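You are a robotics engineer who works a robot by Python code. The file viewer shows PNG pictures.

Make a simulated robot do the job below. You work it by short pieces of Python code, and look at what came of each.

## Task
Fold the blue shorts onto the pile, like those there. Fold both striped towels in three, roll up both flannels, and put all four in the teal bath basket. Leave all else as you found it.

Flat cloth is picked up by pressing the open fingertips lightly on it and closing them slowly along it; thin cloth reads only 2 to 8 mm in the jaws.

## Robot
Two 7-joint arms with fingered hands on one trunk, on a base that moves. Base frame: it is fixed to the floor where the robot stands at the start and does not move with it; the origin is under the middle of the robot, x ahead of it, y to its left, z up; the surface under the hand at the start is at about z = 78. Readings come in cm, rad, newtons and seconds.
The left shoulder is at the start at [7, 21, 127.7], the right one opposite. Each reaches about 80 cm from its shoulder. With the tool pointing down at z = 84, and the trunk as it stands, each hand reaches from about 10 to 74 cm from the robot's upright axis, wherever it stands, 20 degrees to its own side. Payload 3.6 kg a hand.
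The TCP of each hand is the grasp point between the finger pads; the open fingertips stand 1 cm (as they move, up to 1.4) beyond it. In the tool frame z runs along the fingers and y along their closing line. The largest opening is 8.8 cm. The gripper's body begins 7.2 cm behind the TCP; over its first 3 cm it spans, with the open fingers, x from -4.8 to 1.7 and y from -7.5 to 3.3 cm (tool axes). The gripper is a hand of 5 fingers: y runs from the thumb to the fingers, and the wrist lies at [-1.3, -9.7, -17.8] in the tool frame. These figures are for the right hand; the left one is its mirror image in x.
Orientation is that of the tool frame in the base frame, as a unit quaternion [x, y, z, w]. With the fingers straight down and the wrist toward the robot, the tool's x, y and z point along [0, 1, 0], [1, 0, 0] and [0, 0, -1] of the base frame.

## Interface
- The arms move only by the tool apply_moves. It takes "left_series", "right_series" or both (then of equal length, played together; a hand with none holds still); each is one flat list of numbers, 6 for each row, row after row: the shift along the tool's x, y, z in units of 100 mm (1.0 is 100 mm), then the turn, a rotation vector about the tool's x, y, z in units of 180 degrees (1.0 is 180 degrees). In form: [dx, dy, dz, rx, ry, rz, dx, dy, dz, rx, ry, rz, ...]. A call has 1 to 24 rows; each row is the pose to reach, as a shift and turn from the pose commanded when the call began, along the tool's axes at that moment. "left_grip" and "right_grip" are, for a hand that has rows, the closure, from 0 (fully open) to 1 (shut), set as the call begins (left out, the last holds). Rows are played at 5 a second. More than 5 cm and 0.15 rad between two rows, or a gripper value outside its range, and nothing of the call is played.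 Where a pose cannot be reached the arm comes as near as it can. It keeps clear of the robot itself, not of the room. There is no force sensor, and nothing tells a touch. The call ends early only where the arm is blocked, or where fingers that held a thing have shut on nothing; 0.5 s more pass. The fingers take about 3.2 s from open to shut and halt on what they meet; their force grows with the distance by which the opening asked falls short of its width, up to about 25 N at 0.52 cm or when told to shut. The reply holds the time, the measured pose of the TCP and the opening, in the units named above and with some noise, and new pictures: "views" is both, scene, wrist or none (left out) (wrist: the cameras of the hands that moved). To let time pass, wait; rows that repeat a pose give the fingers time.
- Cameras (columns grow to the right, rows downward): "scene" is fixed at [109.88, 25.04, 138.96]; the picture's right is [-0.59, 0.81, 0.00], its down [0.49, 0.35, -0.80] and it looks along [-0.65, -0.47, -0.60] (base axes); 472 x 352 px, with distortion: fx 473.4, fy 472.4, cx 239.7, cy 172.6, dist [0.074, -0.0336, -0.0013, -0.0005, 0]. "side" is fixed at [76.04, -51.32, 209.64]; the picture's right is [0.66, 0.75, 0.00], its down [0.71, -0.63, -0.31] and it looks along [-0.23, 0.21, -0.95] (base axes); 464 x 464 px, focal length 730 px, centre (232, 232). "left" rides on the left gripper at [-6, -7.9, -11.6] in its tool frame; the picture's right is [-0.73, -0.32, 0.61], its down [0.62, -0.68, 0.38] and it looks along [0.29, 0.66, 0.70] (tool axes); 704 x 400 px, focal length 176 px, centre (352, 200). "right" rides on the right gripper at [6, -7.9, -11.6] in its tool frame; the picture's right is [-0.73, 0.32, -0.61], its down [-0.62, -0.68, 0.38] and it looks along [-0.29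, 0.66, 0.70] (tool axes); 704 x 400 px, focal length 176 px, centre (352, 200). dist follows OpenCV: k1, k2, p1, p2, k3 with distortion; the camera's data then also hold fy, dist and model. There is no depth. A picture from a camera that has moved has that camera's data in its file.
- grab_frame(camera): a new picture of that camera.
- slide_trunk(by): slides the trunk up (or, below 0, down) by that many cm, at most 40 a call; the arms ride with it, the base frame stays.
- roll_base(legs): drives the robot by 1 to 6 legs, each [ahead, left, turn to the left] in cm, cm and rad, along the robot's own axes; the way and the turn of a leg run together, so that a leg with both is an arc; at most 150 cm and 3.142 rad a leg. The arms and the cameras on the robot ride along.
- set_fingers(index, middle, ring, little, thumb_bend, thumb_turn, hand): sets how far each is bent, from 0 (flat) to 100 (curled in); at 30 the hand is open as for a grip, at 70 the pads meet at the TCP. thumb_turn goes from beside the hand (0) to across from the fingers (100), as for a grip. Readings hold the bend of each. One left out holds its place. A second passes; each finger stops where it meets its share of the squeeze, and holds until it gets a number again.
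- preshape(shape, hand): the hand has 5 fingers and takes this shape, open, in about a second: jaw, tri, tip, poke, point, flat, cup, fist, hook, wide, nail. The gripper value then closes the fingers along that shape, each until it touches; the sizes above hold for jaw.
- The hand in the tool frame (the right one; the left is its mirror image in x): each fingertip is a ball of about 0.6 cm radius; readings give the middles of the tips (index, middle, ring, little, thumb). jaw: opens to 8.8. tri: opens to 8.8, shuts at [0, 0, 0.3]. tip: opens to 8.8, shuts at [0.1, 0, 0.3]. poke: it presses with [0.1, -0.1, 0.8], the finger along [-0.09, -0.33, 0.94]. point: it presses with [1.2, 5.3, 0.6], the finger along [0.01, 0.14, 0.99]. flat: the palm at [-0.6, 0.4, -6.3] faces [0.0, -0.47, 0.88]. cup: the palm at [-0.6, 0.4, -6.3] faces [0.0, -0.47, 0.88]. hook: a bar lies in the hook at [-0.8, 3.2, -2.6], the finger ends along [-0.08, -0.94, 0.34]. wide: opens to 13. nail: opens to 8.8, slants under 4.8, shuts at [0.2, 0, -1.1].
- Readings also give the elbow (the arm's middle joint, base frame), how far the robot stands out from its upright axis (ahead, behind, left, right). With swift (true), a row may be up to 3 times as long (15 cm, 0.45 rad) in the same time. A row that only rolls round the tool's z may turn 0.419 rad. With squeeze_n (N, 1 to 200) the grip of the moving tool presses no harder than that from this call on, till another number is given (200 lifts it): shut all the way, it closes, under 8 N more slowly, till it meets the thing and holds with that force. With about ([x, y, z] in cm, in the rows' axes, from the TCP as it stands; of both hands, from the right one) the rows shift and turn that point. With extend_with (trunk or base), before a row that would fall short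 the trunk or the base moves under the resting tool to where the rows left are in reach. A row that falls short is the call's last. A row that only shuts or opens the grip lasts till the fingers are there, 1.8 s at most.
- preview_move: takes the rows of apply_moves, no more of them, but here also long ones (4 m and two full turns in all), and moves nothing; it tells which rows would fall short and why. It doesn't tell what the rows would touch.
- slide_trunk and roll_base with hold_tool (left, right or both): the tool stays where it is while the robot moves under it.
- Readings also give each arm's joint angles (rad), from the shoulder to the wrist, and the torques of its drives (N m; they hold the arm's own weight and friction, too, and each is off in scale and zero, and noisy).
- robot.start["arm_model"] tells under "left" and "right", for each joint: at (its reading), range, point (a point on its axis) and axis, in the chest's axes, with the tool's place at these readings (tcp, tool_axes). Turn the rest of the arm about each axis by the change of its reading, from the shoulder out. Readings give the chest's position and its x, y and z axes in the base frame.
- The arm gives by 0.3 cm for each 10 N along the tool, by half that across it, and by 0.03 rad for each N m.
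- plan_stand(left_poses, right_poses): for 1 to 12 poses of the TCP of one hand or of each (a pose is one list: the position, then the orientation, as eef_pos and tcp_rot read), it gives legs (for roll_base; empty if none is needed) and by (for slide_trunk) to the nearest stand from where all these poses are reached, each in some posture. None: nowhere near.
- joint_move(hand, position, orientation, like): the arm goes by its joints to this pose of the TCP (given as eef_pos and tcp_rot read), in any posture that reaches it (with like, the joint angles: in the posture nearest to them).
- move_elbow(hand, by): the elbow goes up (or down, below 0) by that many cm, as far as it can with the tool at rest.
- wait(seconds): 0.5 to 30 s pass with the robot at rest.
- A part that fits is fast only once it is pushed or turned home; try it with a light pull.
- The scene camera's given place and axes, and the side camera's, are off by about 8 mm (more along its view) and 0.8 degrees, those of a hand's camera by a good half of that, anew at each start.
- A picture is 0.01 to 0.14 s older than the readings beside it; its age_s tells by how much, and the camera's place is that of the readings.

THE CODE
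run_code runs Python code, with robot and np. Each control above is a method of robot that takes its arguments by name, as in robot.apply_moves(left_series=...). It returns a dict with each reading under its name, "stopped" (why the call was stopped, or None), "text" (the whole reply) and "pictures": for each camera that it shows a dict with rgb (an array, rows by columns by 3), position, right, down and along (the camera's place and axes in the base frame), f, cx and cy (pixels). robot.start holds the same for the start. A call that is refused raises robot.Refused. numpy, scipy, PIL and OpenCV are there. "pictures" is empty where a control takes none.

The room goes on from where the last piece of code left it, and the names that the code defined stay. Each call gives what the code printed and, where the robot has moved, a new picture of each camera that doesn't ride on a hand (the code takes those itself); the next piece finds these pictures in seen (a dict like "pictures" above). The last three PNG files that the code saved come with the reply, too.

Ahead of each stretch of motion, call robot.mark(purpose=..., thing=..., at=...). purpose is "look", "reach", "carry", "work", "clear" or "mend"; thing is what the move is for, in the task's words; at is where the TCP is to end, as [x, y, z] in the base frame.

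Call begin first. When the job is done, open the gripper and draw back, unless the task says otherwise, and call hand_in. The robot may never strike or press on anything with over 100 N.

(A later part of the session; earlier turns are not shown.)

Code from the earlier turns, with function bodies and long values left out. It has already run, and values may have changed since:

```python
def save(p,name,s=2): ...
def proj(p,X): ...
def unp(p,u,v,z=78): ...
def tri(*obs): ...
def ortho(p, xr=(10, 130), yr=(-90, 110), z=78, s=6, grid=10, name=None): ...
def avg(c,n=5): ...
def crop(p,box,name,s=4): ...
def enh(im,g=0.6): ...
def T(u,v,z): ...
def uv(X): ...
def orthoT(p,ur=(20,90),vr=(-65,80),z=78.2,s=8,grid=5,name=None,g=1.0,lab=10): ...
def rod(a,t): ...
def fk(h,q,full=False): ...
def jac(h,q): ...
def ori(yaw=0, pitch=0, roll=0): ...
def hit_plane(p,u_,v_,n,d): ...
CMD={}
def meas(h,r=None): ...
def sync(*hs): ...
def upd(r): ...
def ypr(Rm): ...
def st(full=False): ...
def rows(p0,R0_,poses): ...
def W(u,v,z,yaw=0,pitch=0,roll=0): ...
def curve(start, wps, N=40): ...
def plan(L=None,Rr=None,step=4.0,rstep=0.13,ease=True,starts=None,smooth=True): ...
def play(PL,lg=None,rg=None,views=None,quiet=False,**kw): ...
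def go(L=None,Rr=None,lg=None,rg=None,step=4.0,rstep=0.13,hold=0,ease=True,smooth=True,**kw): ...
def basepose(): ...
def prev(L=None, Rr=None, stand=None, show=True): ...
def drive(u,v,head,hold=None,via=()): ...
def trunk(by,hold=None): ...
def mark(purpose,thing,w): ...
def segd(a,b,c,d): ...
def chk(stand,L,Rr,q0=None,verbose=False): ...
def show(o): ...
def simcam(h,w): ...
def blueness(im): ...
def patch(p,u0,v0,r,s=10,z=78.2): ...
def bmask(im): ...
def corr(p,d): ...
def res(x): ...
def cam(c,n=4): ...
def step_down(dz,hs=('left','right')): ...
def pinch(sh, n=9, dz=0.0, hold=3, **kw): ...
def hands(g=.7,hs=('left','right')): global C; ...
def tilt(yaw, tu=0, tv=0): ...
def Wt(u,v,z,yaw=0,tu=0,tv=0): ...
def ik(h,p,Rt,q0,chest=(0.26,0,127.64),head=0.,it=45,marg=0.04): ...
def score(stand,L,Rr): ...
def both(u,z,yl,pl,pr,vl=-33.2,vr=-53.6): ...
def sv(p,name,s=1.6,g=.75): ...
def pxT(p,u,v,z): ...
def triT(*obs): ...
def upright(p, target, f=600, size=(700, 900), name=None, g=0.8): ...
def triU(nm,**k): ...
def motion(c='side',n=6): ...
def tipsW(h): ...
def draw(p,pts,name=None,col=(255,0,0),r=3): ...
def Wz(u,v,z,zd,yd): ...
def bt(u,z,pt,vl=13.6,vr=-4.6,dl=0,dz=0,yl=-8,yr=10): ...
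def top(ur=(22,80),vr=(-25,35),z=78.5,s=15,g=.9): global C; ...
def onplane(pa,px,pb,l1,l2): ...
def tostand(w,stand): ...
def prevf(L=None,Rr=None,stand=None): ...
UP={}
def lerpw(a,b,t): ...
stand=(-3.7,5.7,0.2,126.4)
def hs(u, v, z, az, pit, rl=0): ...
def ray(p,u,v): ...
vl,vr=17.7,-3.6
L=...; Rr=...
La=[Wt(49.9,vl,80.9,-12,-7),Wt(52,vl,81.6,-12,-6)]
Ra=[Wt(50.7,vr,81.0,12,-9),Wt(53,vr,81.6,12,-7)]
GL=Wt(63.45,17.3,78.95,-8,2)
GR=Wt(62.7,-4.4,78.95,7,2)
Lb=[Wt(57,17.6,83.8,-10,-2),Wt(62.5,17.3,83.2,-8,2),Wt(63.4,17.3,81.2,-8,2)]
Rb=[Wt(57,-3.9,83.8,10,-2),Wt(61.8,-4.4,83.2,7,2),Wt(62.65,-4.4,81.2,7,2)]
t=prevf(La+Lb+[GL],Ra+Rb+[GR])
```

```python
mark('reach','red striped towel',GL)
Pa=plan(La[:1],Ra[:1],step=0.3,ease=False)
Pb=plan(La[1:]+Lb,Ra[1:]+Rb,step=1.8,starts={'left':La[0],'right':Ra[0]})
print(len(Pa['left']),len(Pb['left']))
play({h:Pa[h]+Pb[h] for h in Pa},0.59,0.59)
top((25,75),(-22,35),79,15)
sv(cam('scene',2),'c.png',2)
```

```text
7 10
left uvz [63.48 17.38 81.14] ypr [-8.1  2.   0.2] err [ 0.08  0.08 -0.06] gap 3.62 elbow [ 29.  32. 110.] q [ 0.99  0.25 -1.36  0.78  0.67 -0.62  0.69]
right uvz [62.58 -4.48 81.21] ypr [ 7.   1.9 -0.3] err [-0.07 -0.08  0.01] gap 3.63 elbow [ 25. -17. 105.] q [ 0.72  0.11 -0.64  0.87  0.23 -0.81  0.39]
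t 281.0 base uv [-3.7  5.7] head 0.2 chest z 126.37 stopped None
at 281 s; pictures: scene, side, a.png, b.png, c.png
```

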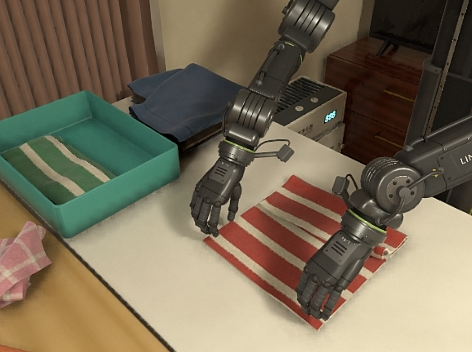

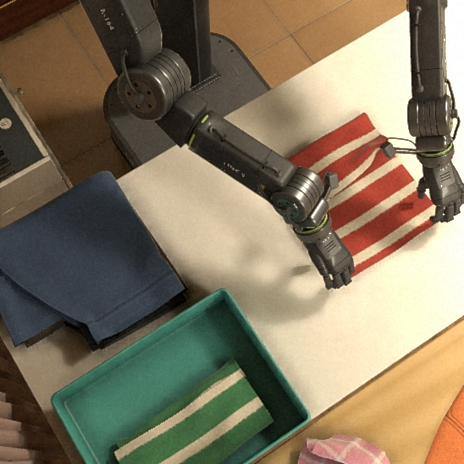

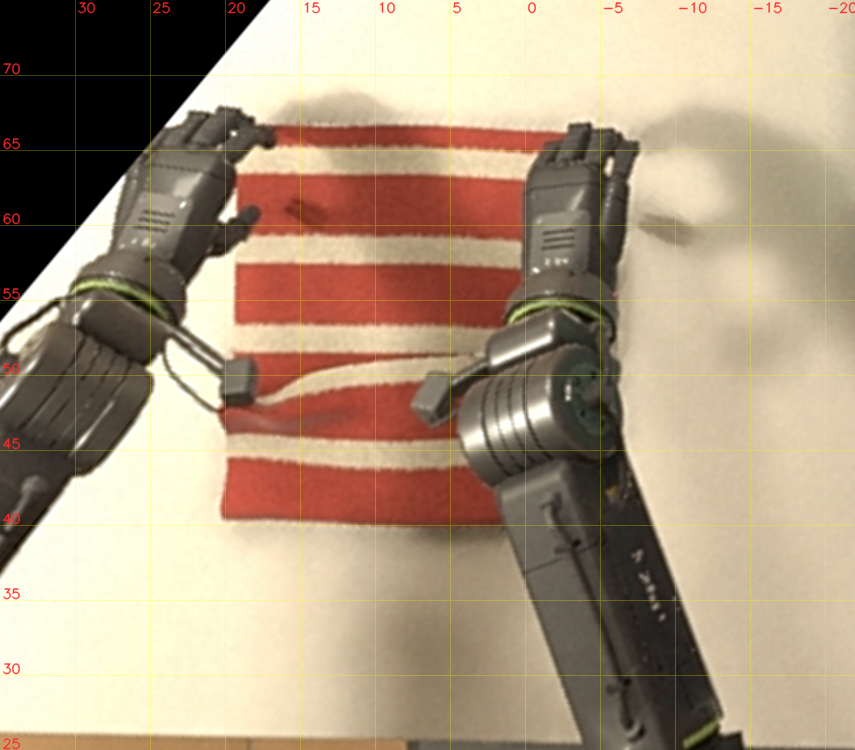

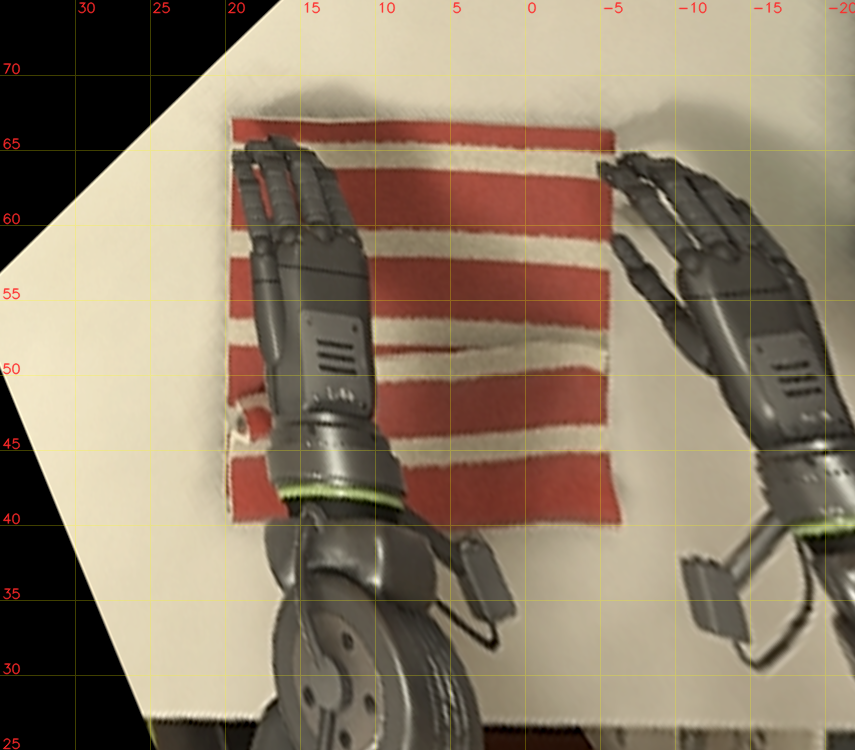

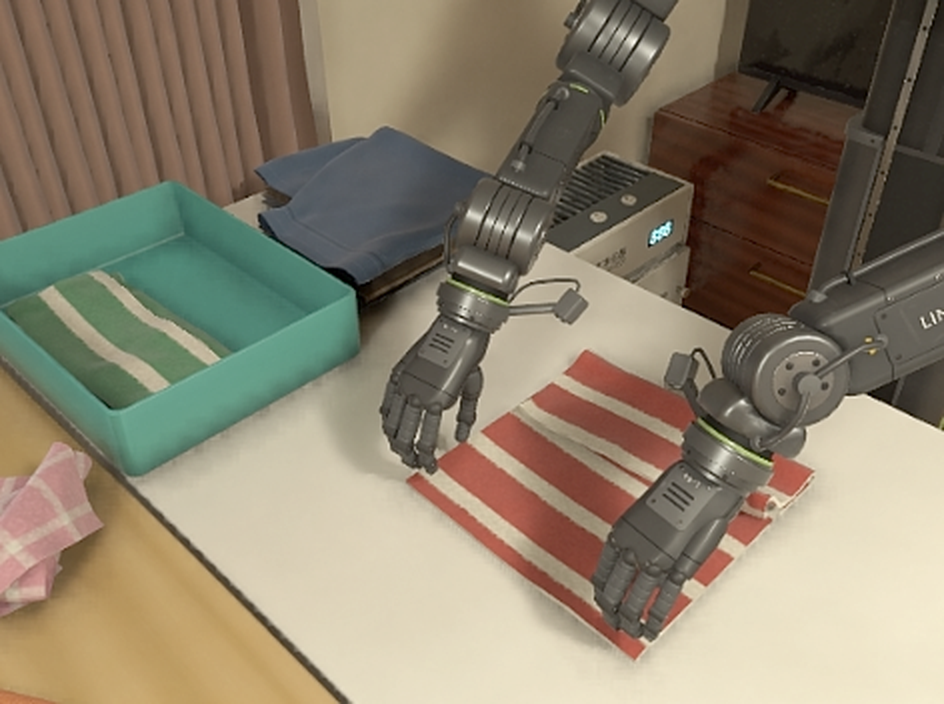

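```python
C={c:cam(c,10) for c in ('scene','side')}
C['left']=cam('left',2);C['right']=cam('right',2)
M0=T(48,17,79.5)
UP['scene']=upright(C['scene'],M0,f=5000,size=(900,700),name='a.png')
UP['side']=upright(C['side'],M0,f=7000,size=(900,700),name='b.png')
sv(C['left'],'c.png')
```

```text
at 281 s; pictures: a.png, b.png, c.png
```

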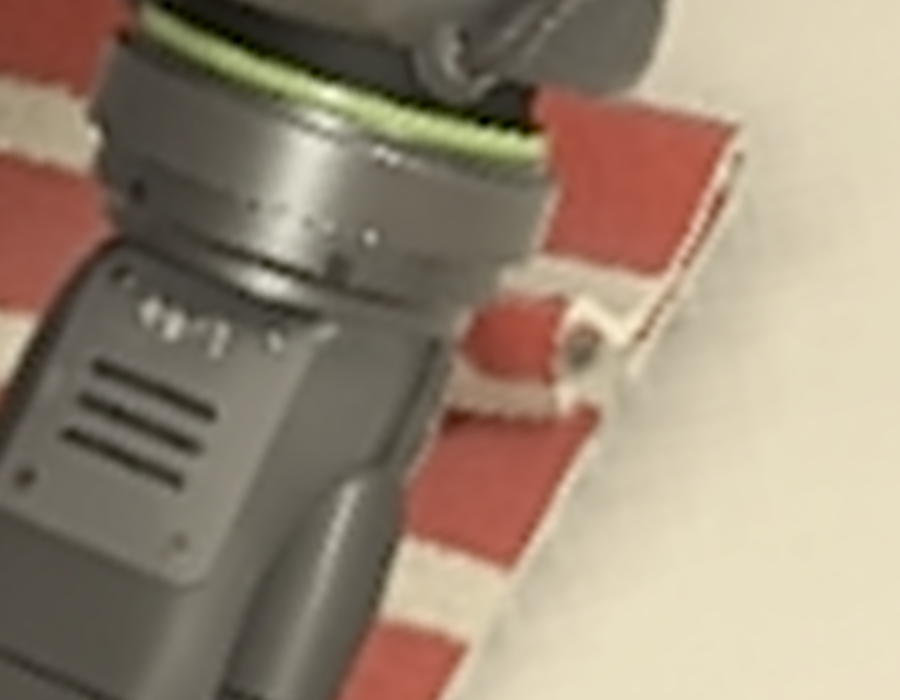

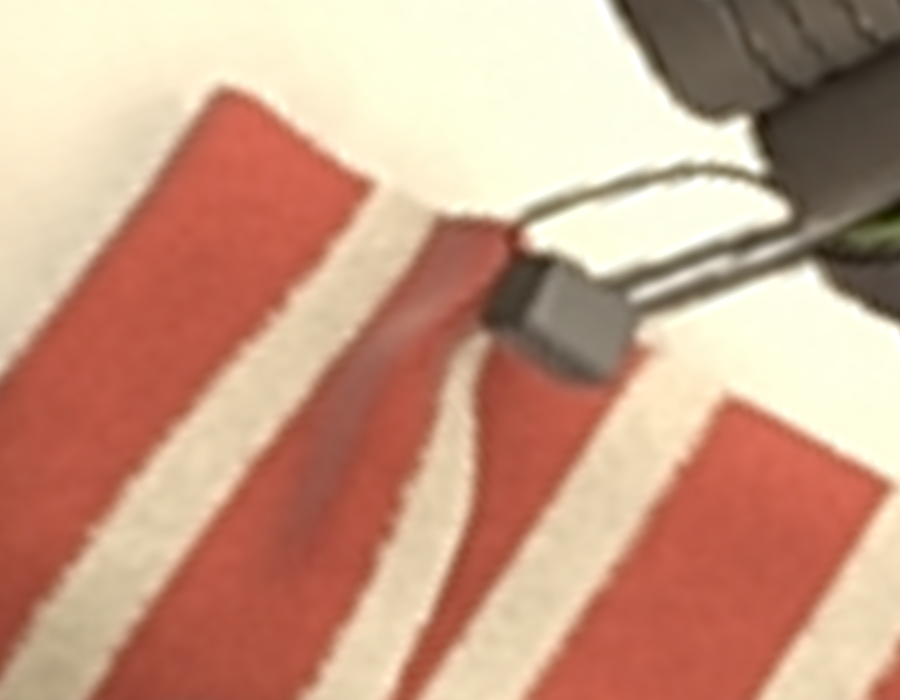

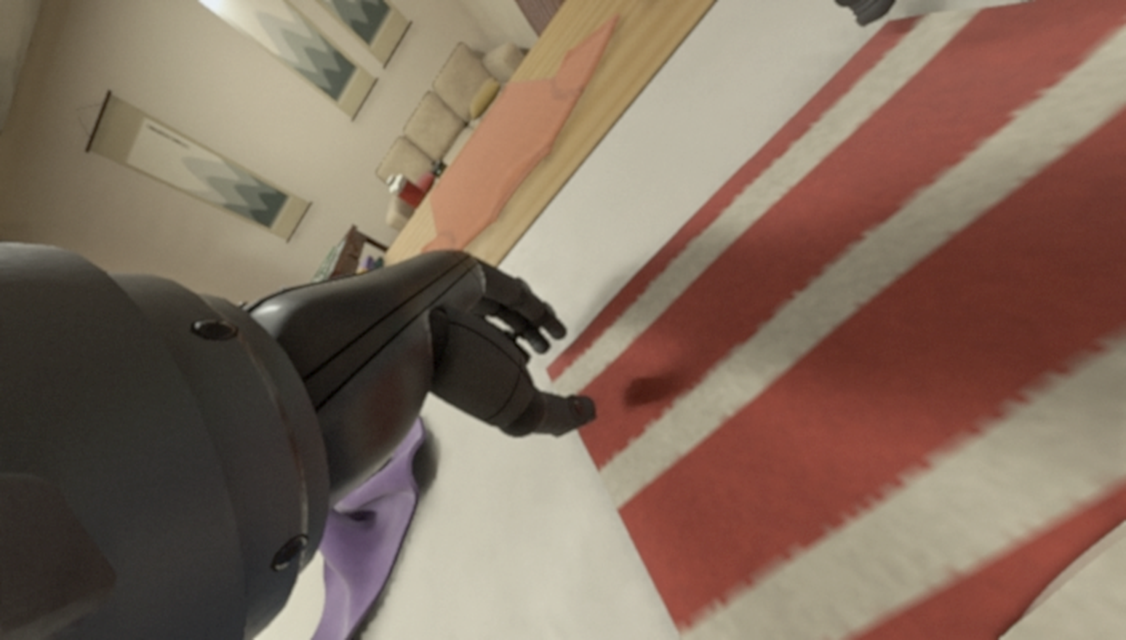

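```python
triU('apex',side=(517,232),scene=(575,300))
triU('back foot',side=(438,215),scene=(632,335))
triU('fold corner',side=(222,88),scene=(740,125))
for z in (78.5,78.8): print(uv(unp(UP['scene'],562,418,z)),uv(unp(UP['scene'],600,405,z)))
```

```text
apex [48.2 19.2 81.6] [0.12 0.12]
back foot [46.1 19.7 79.2] [0.07 0.07]
fold corner [40.7 19.7 79.7] [0.09 0.09]
[47.87786067 19.02710557 78.5       ] [47.33599204 19.51968986 78.5       ]
[48.16072612 19.13132937 78.8       ] [47.62153844 19.62147655 78.8       ]
at 281 s; pictures: none, as the robot has not moved
```

```python
G=Wt(48.2,18.3,80.7,-10,2)
La=[Wt(58,17.6,85,-9,2),Wt(49.5,18.2,85,-10,2),Wt(48.25,18.3,83,-10,2),G]
Lb=[Wt(48.2,18.3,82,-10,14),Wt(48.9,18.3,82.2,-10,36)]
t=prevf(La+Lb);print(t)
if t=='ok':
    mark('mend','red striped towel',G)
    go(La,None,lg=0.66,step=2.5,quiet=True)
    play({'left':[CMD['left']]*2},lg=1.0,quiet=True)
    go(Lb,None,step=1.5,quiet=True)
    st(True)
    hands(hs=('left',))
    C['scene']=cam('scene',6)
    UP['scene']=upright(C['scene'],M0,f=4000,size=(900,700),name='b.png')
```

```text
ok
left uvz [48.94 18.25 82.1 ] ypr [-12.3  35.2   7.1] err [ 0.04 -0.05 -0.1 ] gap 0.0 elbow [ 15.  43. 103.] q [ 0.46  0.64 -1.28  1.64 -0.8  -0.86  1.67]
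   bend [67.0, 70.0, 72.0, 72.0, 71.0, 100.0] tips [[-0.6, 0.39, 0.38], [0.85, 0.3, 0.4], [2.36, -0.05, -0.09], [3.56, 0.01, -0.96], [-0.01, -0.71, 0.28]] tau [8.23, 1.86, 4.66, 3.42, -0.66, -0.25, 0.18]
right uvz [62.58 -4.48 81.18] ypr [ 6.8  1.9 -0.3] err [-0.07 -0.08 -0.02] gap 3.63 elbow [ 25. -17. 105.] q [ 0.72  0.11 -0.64  0.86  0.23 -0.8   0.39]
   bend [54.0, 53.0, 54.0, 53.0, 53.0, 100.0] tips [[0.44, 2.37, 0.24], [-0.81, 2.36, 0.32], [-2.32, 2.31, 0.02], [-3.59, 2.59, -0.97], [0.0, -2.47, 0.22]] tau [14.4, -0.42, 2.22, 5.33, -0.17, 0.37, -0.08]
t 287.7 base uv [-3.7  5.7] head 0.2 chest z 126.43 stopped None
at 288 s; pictures: scene, side, a.png, b.png
```

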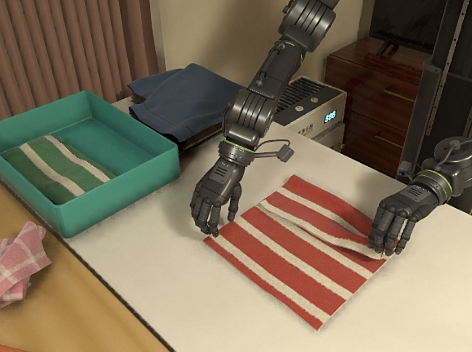

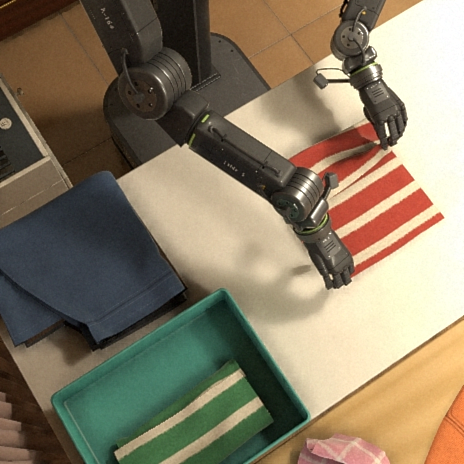

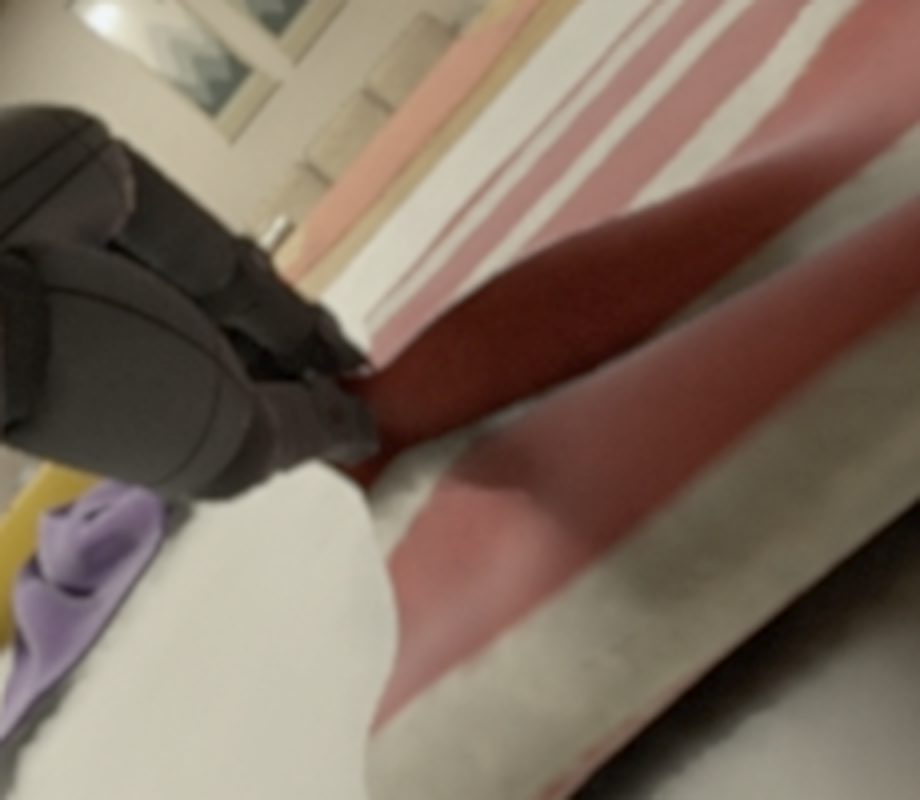

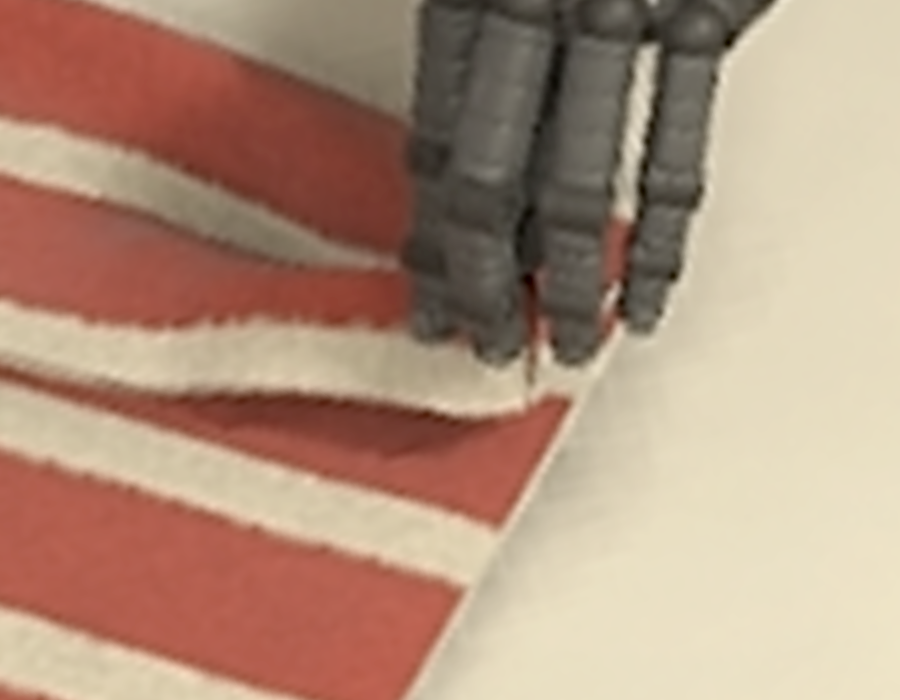

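```python
GL=Wt(63.45,17.3,78.95,-8,1);GR=Wt(62.7,-4.4,78.95,7,1)
La=[Wt(49.3,18.3,82.6,-10,36)]
Lb=[Wt(52,18.1,85.3,-10,28),Wt(59,17.6,85.3,-9,10),Wt(63,17.3,83,-8,2),Wt(63.4,17.3,81.2,-8,1.5)]
t=prevf(La+Lb+[GL]);print(t)
if t=='ok':
    mark('reach','red striped towel',GL)
    Pa=plan(La,None,step=0.13,ease=False)
    Pb=plan(Lb,None,step=2.2,starts={'left':La[0]})
    play({h:Pa[h]+Pb[h] for h in Pa},0.59)
    top((25,75),(-22,35),79,15)
    C['scene']=cam('scene',6)
    UP['scene']=upright(C['scene'],M0,f=4000,size=(900,700),name='c.png')
```

```text
ok
left uvz [63.48 17.31 81.14] ypr [-8.2  1.6  0.2] err [ 0.08  0.01 -0.06] gap 3.71 elbow [ 29.  32. 110.] q [ 1.    0.24 -1.38  0.77  0.7  -0.62  0.69]
right uvz [62.58 -4.5  81.17] ypr [ 6.8  1.9 -0.3] err [-0.07 -0.1  -0.03] gap 3.63 elbow [ 25. -17. 105.] q [ 0.72  0.11 -0.64  0.87  0.23 -0.8   0.39]
t 291.1 base uv [-3.7  5.7] head 0.2 chest z 126.44 stopped None
at 291 s; pictures: scene, side, a.png, b.png, c.png
```

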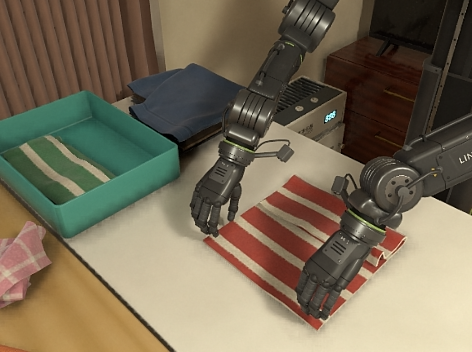

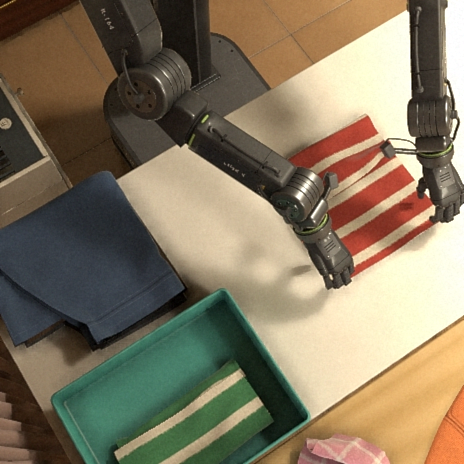

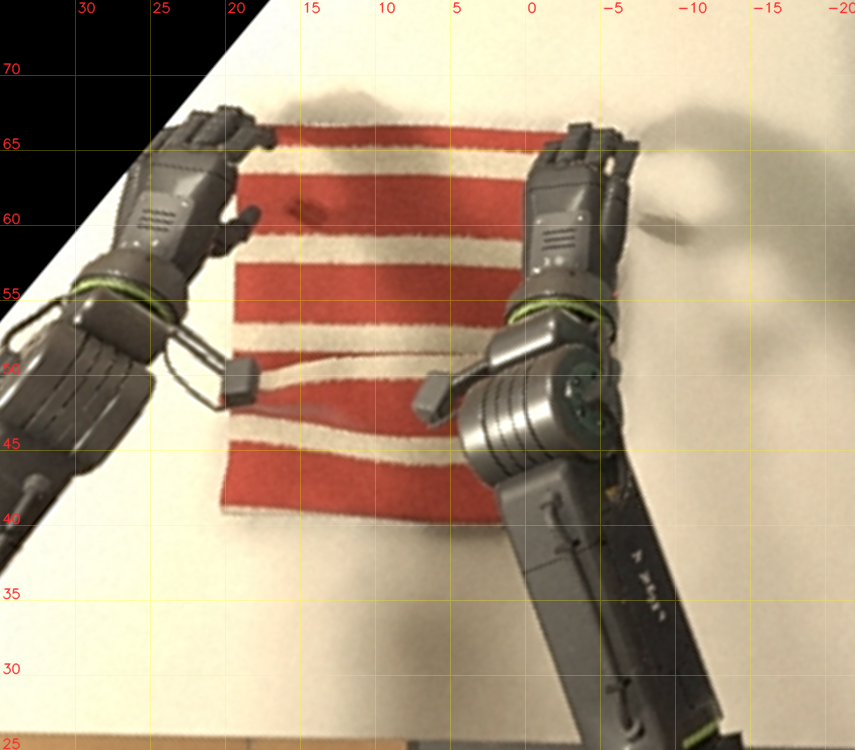

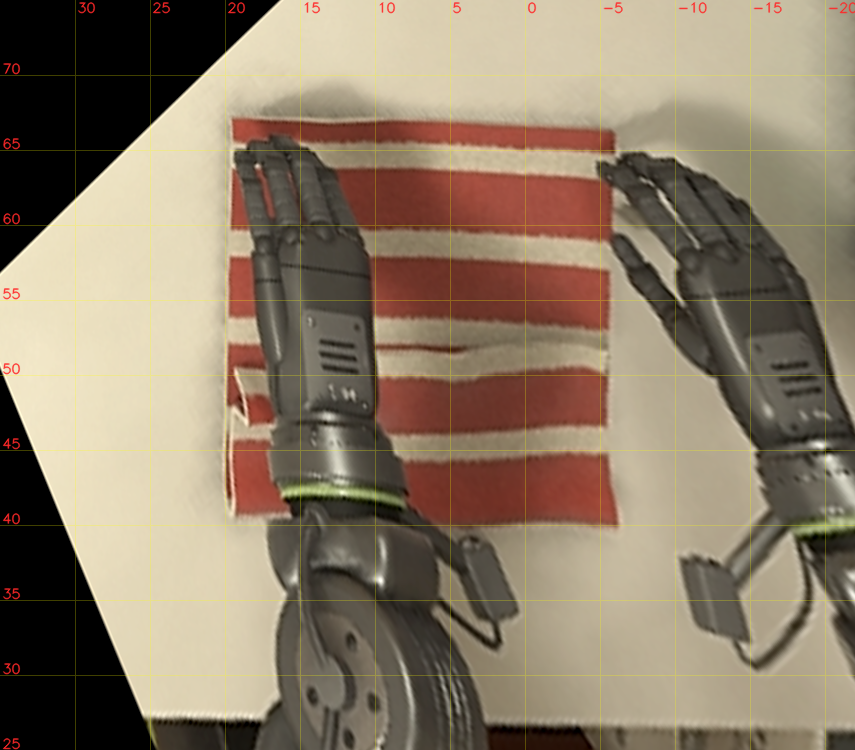

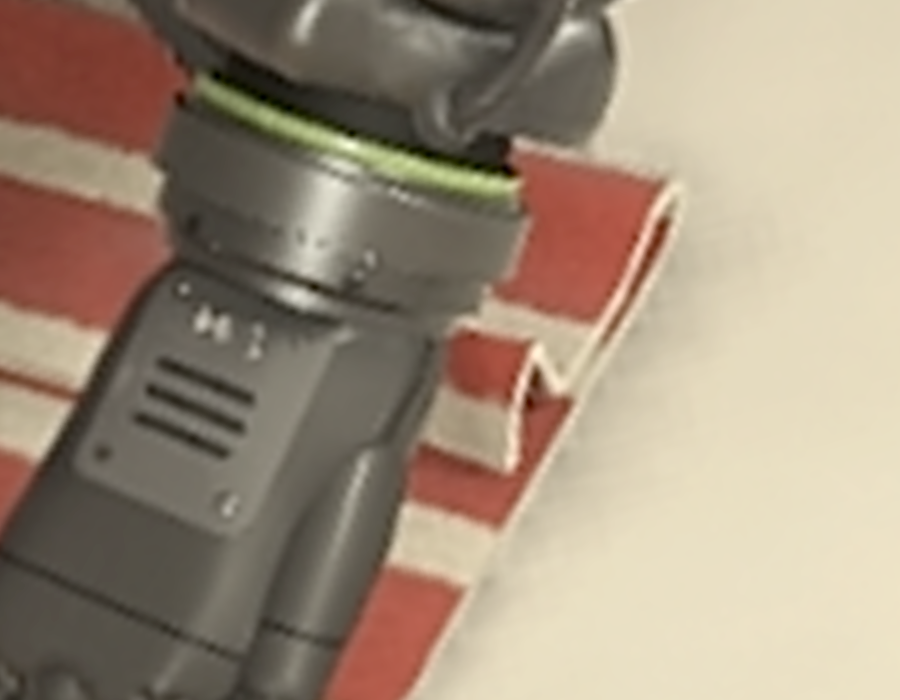

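```python
t=prevf([GL],[GR]);print(t)
mark('reach','red striped towel',GL)
go([GL],[GR],step=1.2,quiet=True)
pinch({'left':-1.5,'right':-1.5},n=8,hold=2,quiet=True)
st(True)
hands()
```

```text
ok
left uvz [62.16 17.32 79.21] ypr [-8.2  1.  -0. ] err [ 0.2  -0.19  0.26] gap 0.0 elbow [ 29.  32. 110.] q [ 0.98  0.24 -1.43  0.76  0.7  -0.58  0.73]
   bend [69.0, 71.0, 72.0, 72.0, 68.0, 100.0] tips [[-0.6, 0.2, 0.42], [0.92, 0.3, 0.25], [2.38, -0.19, 0.01], [3.57, 0.0, -1.01], [-0.01, -0.94, 0.34]] tau [10.57, 1.95, 2.57, 0.32, -0.27, -0.71, 0.01]
right uvz [61.26 -4.54 79.24] ypr [ 7.   1.4 -0.1] err [0.05 0.05 0.29] gap 0.0 elbow [ 25. -17. 104.] q [ 0.68  0.11 -0.64  0.86  0.22 -0.78  0.4 ]
   bend [68.0, 71.0, 72.0, 72.0, 69.0, 100.0] tips [[0.65, 0.39, 0.41], [-0.9, 0.11, 0.3], [-2.43, -0.25, 0.02], [-3.45, 0.0, -1.02], [0.05, -0.79, 0.32]] tau [10.1, 1.99, 1.83, 2.87, -0.34, -0.43, -0.22]
t 294.7 base uv [-3.7  5.7] head 0.2 chest z 126.39 stopped None
at 295 s; pictures: scene, side, a.png, b.png
```

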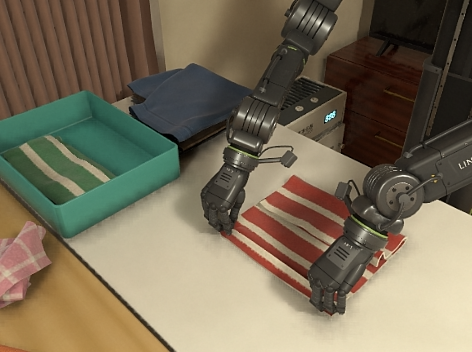

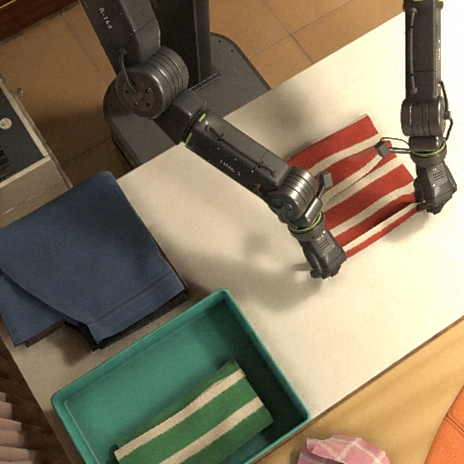

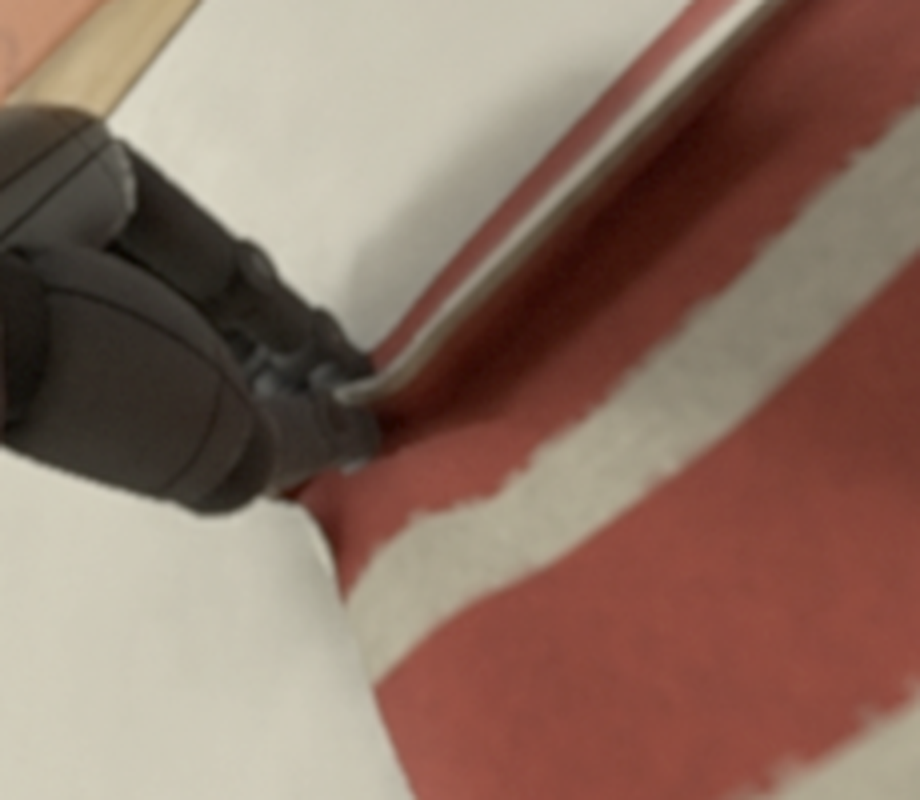

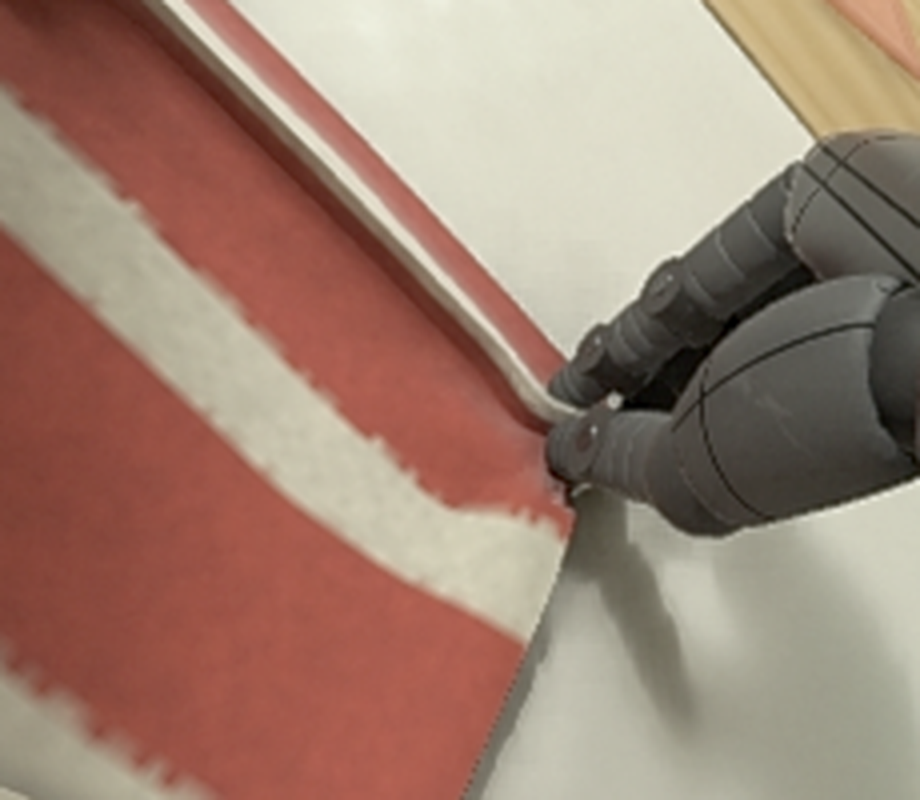

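```python
L=[Wt(61.4,17.5,82,-8,5),Wt(58.7,17.5,85.4,-9,14),Wt(54,17.6,86.9,-10,24),Wt(49,17.7,85.4,-10,33),Wt(45.7,17.8,82.0,-10,38)]
Rr=[Wt(60.6,-4.5,82,7,5),Wt(57.9,-4.3,85.4,8,14),Wt(53.2,-4.1,86.9,10,24),Wt(48.1,-3.9,85.3,10,33),Wt(44.8,-3.7,81.6,10,38)]
t=prevf(L,Rr);print(t)
if t=='ok':
    mark('work','red striped towel',L[-1])
    go(L,Rr,step=2.0)
    top((25,65),(-15,30),79.3,20)
    sv(cam('scene',2),'c.png',2)
```

```text
ok
left uvz [45.7  17.74 81.98] ypr [-12.6  37.4   7.8] err [-0.   -0.06 -0.02] gap 0.0 elbow [ 14.  44. 103.] q [ 0.42  0.66 -1.34  1.7  -0.9  -0.95  1.72]
right uvz [44.73 -3.78 81.61] ypr [12.5 37.3 -7.7] err [-0.07 -0.08  0.01] gap 0.0 elbow [  1. -20.  96.] q [-0.16  0.2  -0.48  1.7  -1.05 -0.41  1.12]
t 297.9 base uv [-3.7  5.7] head 0.2 chest z 126.35 stopped None
at 298 s; pictures: scene, side, a.png, b.png, c.png
```

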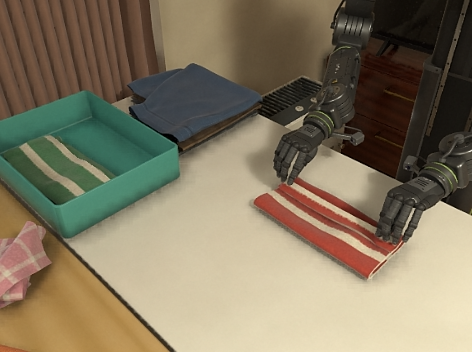

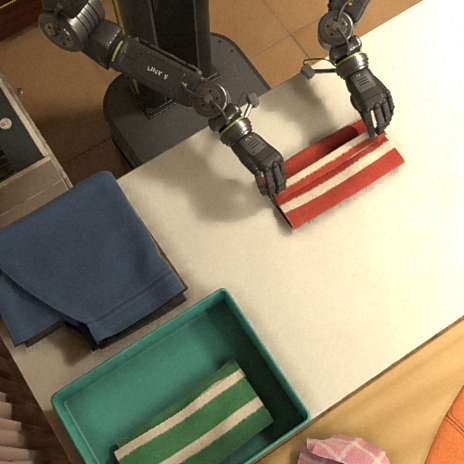

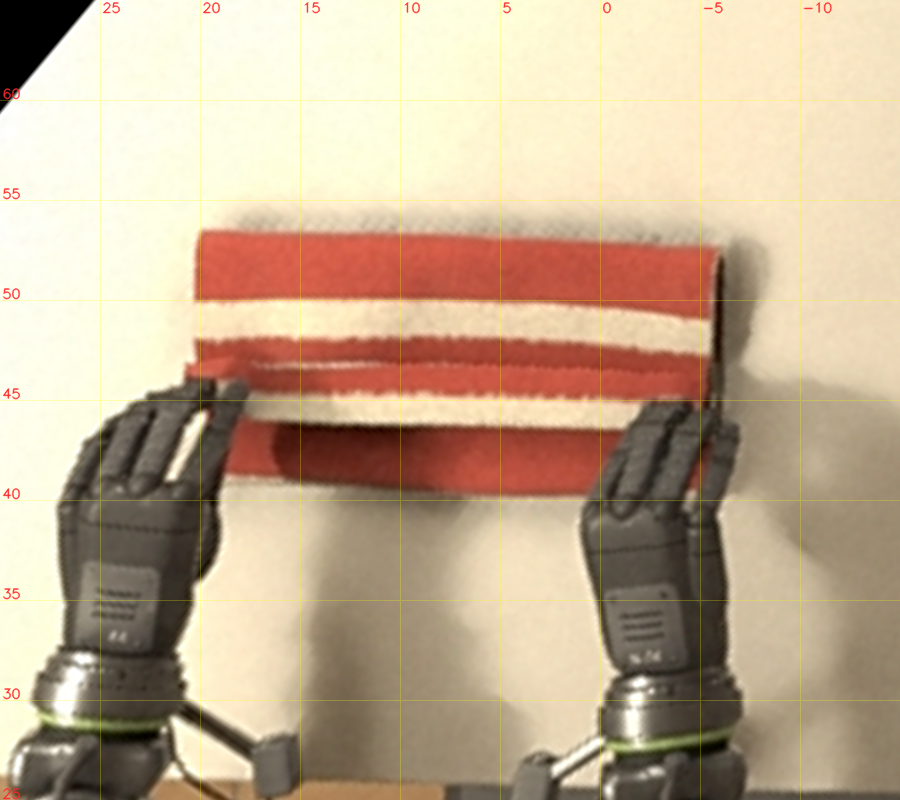

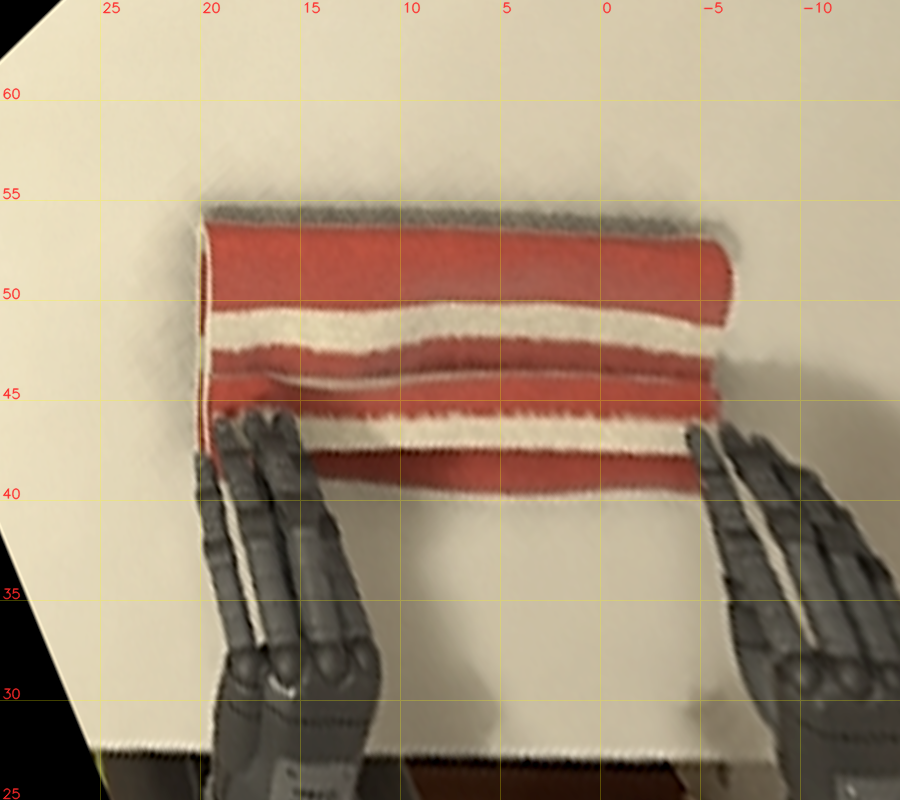

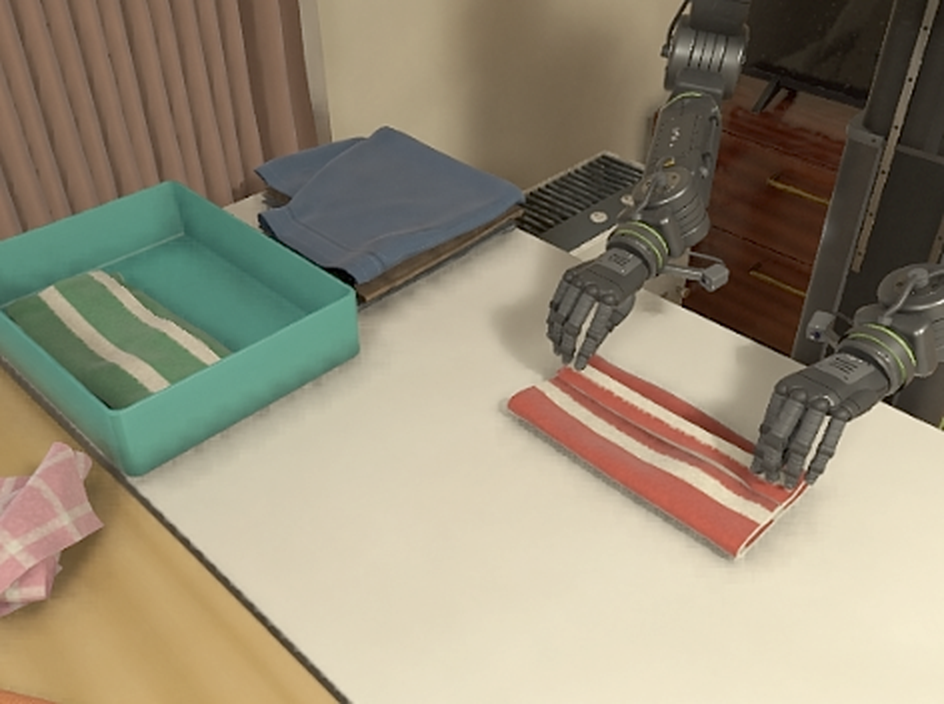

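```python
La=[Wt(45.6,17.8,82.3,-10,38),Wt(44.3,17.8,82.9,-10,37)]
Ra=[Wt(44.7,-3.7,81.9,10,38),Wt(43.4,-3.7,82.5,10,37)]
Lb=[Wt(41.3,17.6,83.5,-10,32),Wt(40.2,17.1,85,-11,18),Wt(42.6,16.7,84.3,-12,2)]
Rb=[Wt(40.4,-3.5,83.2,10,32),Wt(39.4,-3,85,9,18),Wt(41.8,-2.5,84.3,6,2)]
t=prevf(La+Lb+[Wt(43,16.7,79.15,-12,0)],Ra+Rb+[Wt(42.2,-2.5,79.15,6,0)]);print(t)
if t=='ok':
    mark('reach','red striped towel',Lb[-1])
    Pa=plan(La,Ra,step=0.3,ease=False)
    Pb=plan(Lb,Rb,step=1.6,starts={'left':La[-1],'right':Ra[-1]})
    print(len(Pa['left']),len(Pb['left']))
    play({h:Pa[h]+Pb[h] for h in Pa},0.33,0.33)
    top((25,65),(-15,30),79.3,20)
    sv(cam('scene',2),'c.png',2)
```

```text
ok
7 8
left uvz [42.64 16.71 84.26] ypr [-12.2   2.1   0.2] err [ 0.04  0.01 -0.04] gap 5.85 elbow [ 19.  45. 107.] q [ 0.66  0.73 -1.31  1.92  0.21 -1.08  1.12]
right uvz [41.71 -2.6  84.32] ypr [ 6.2  2.  -0.2] err [-0.09 -0.1   0.02] gap 5.7 elbow [  9. -23.  97.] q [ 0.09  0.3  -0.6   1.94 -0.07 -1.26  0.59]
t 301.7 base uv [-3.7  5.7] head 0.2 chest z 126.37 stopped None
at 302 s; pictures: scene, side, a.png, b.png, c.png
```

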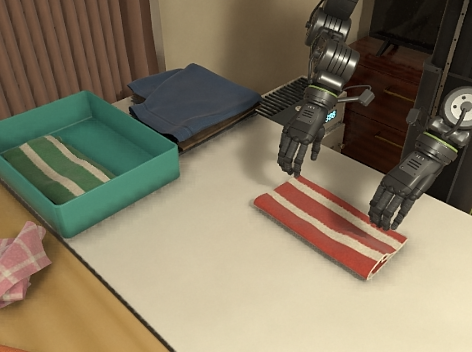

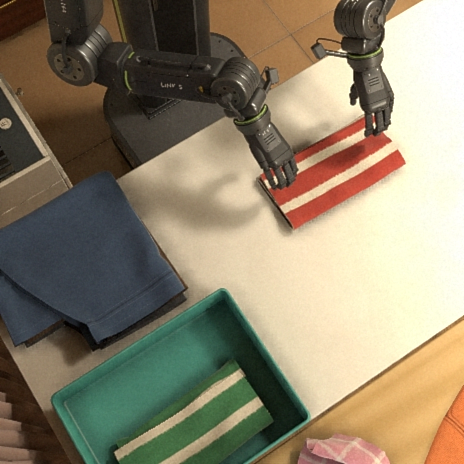

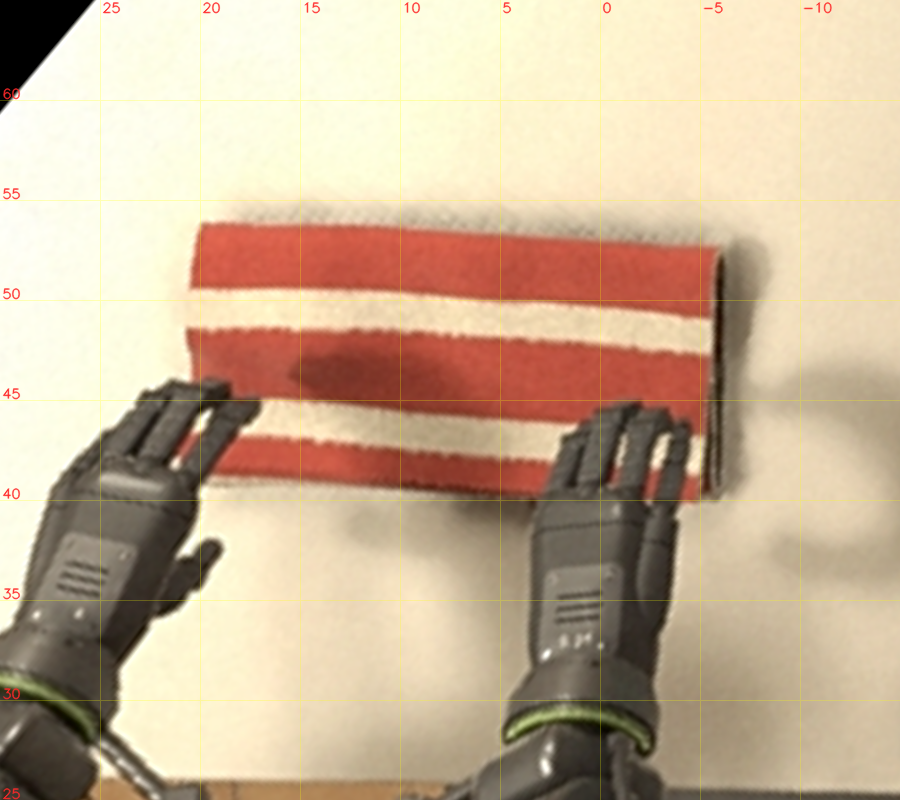

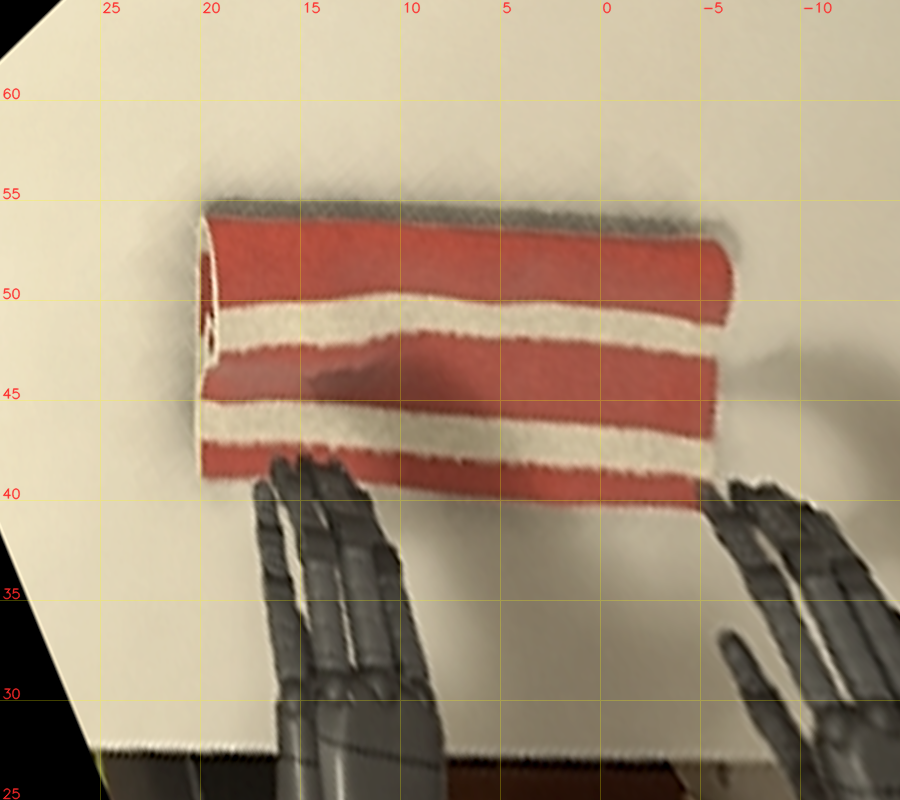

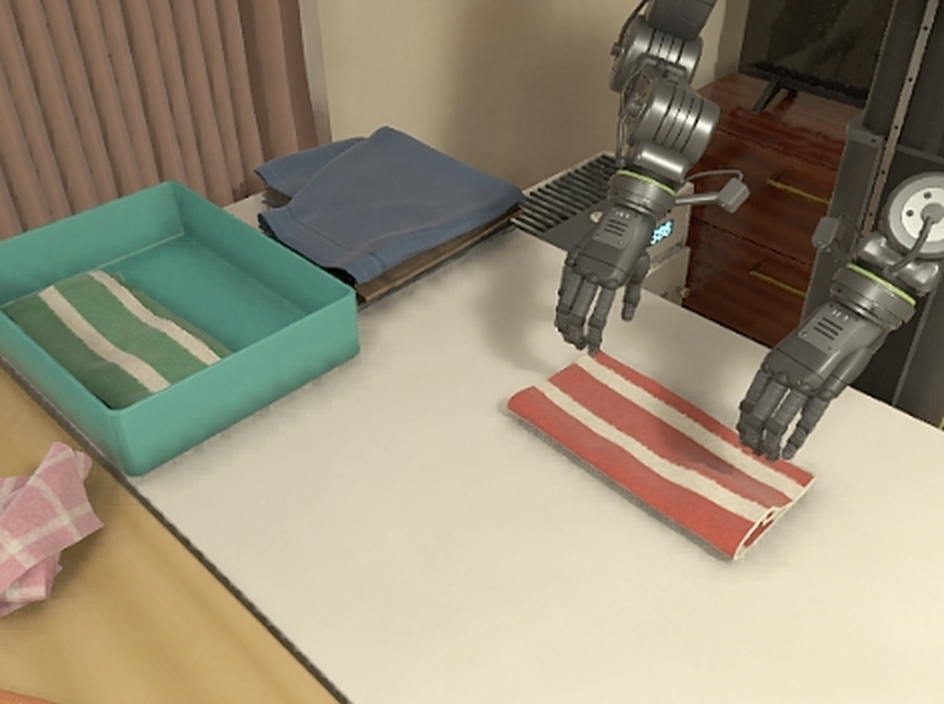

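```python
C={c:cam(c,10) for c in ('scene',)}
UP['scene']=upright(C['scene'],T(48,17,79.5),f=5000,size=(900,700),name='c.png')
hands()
```

```text
at 302 s; pictures: c.png, a.png, b.png
```

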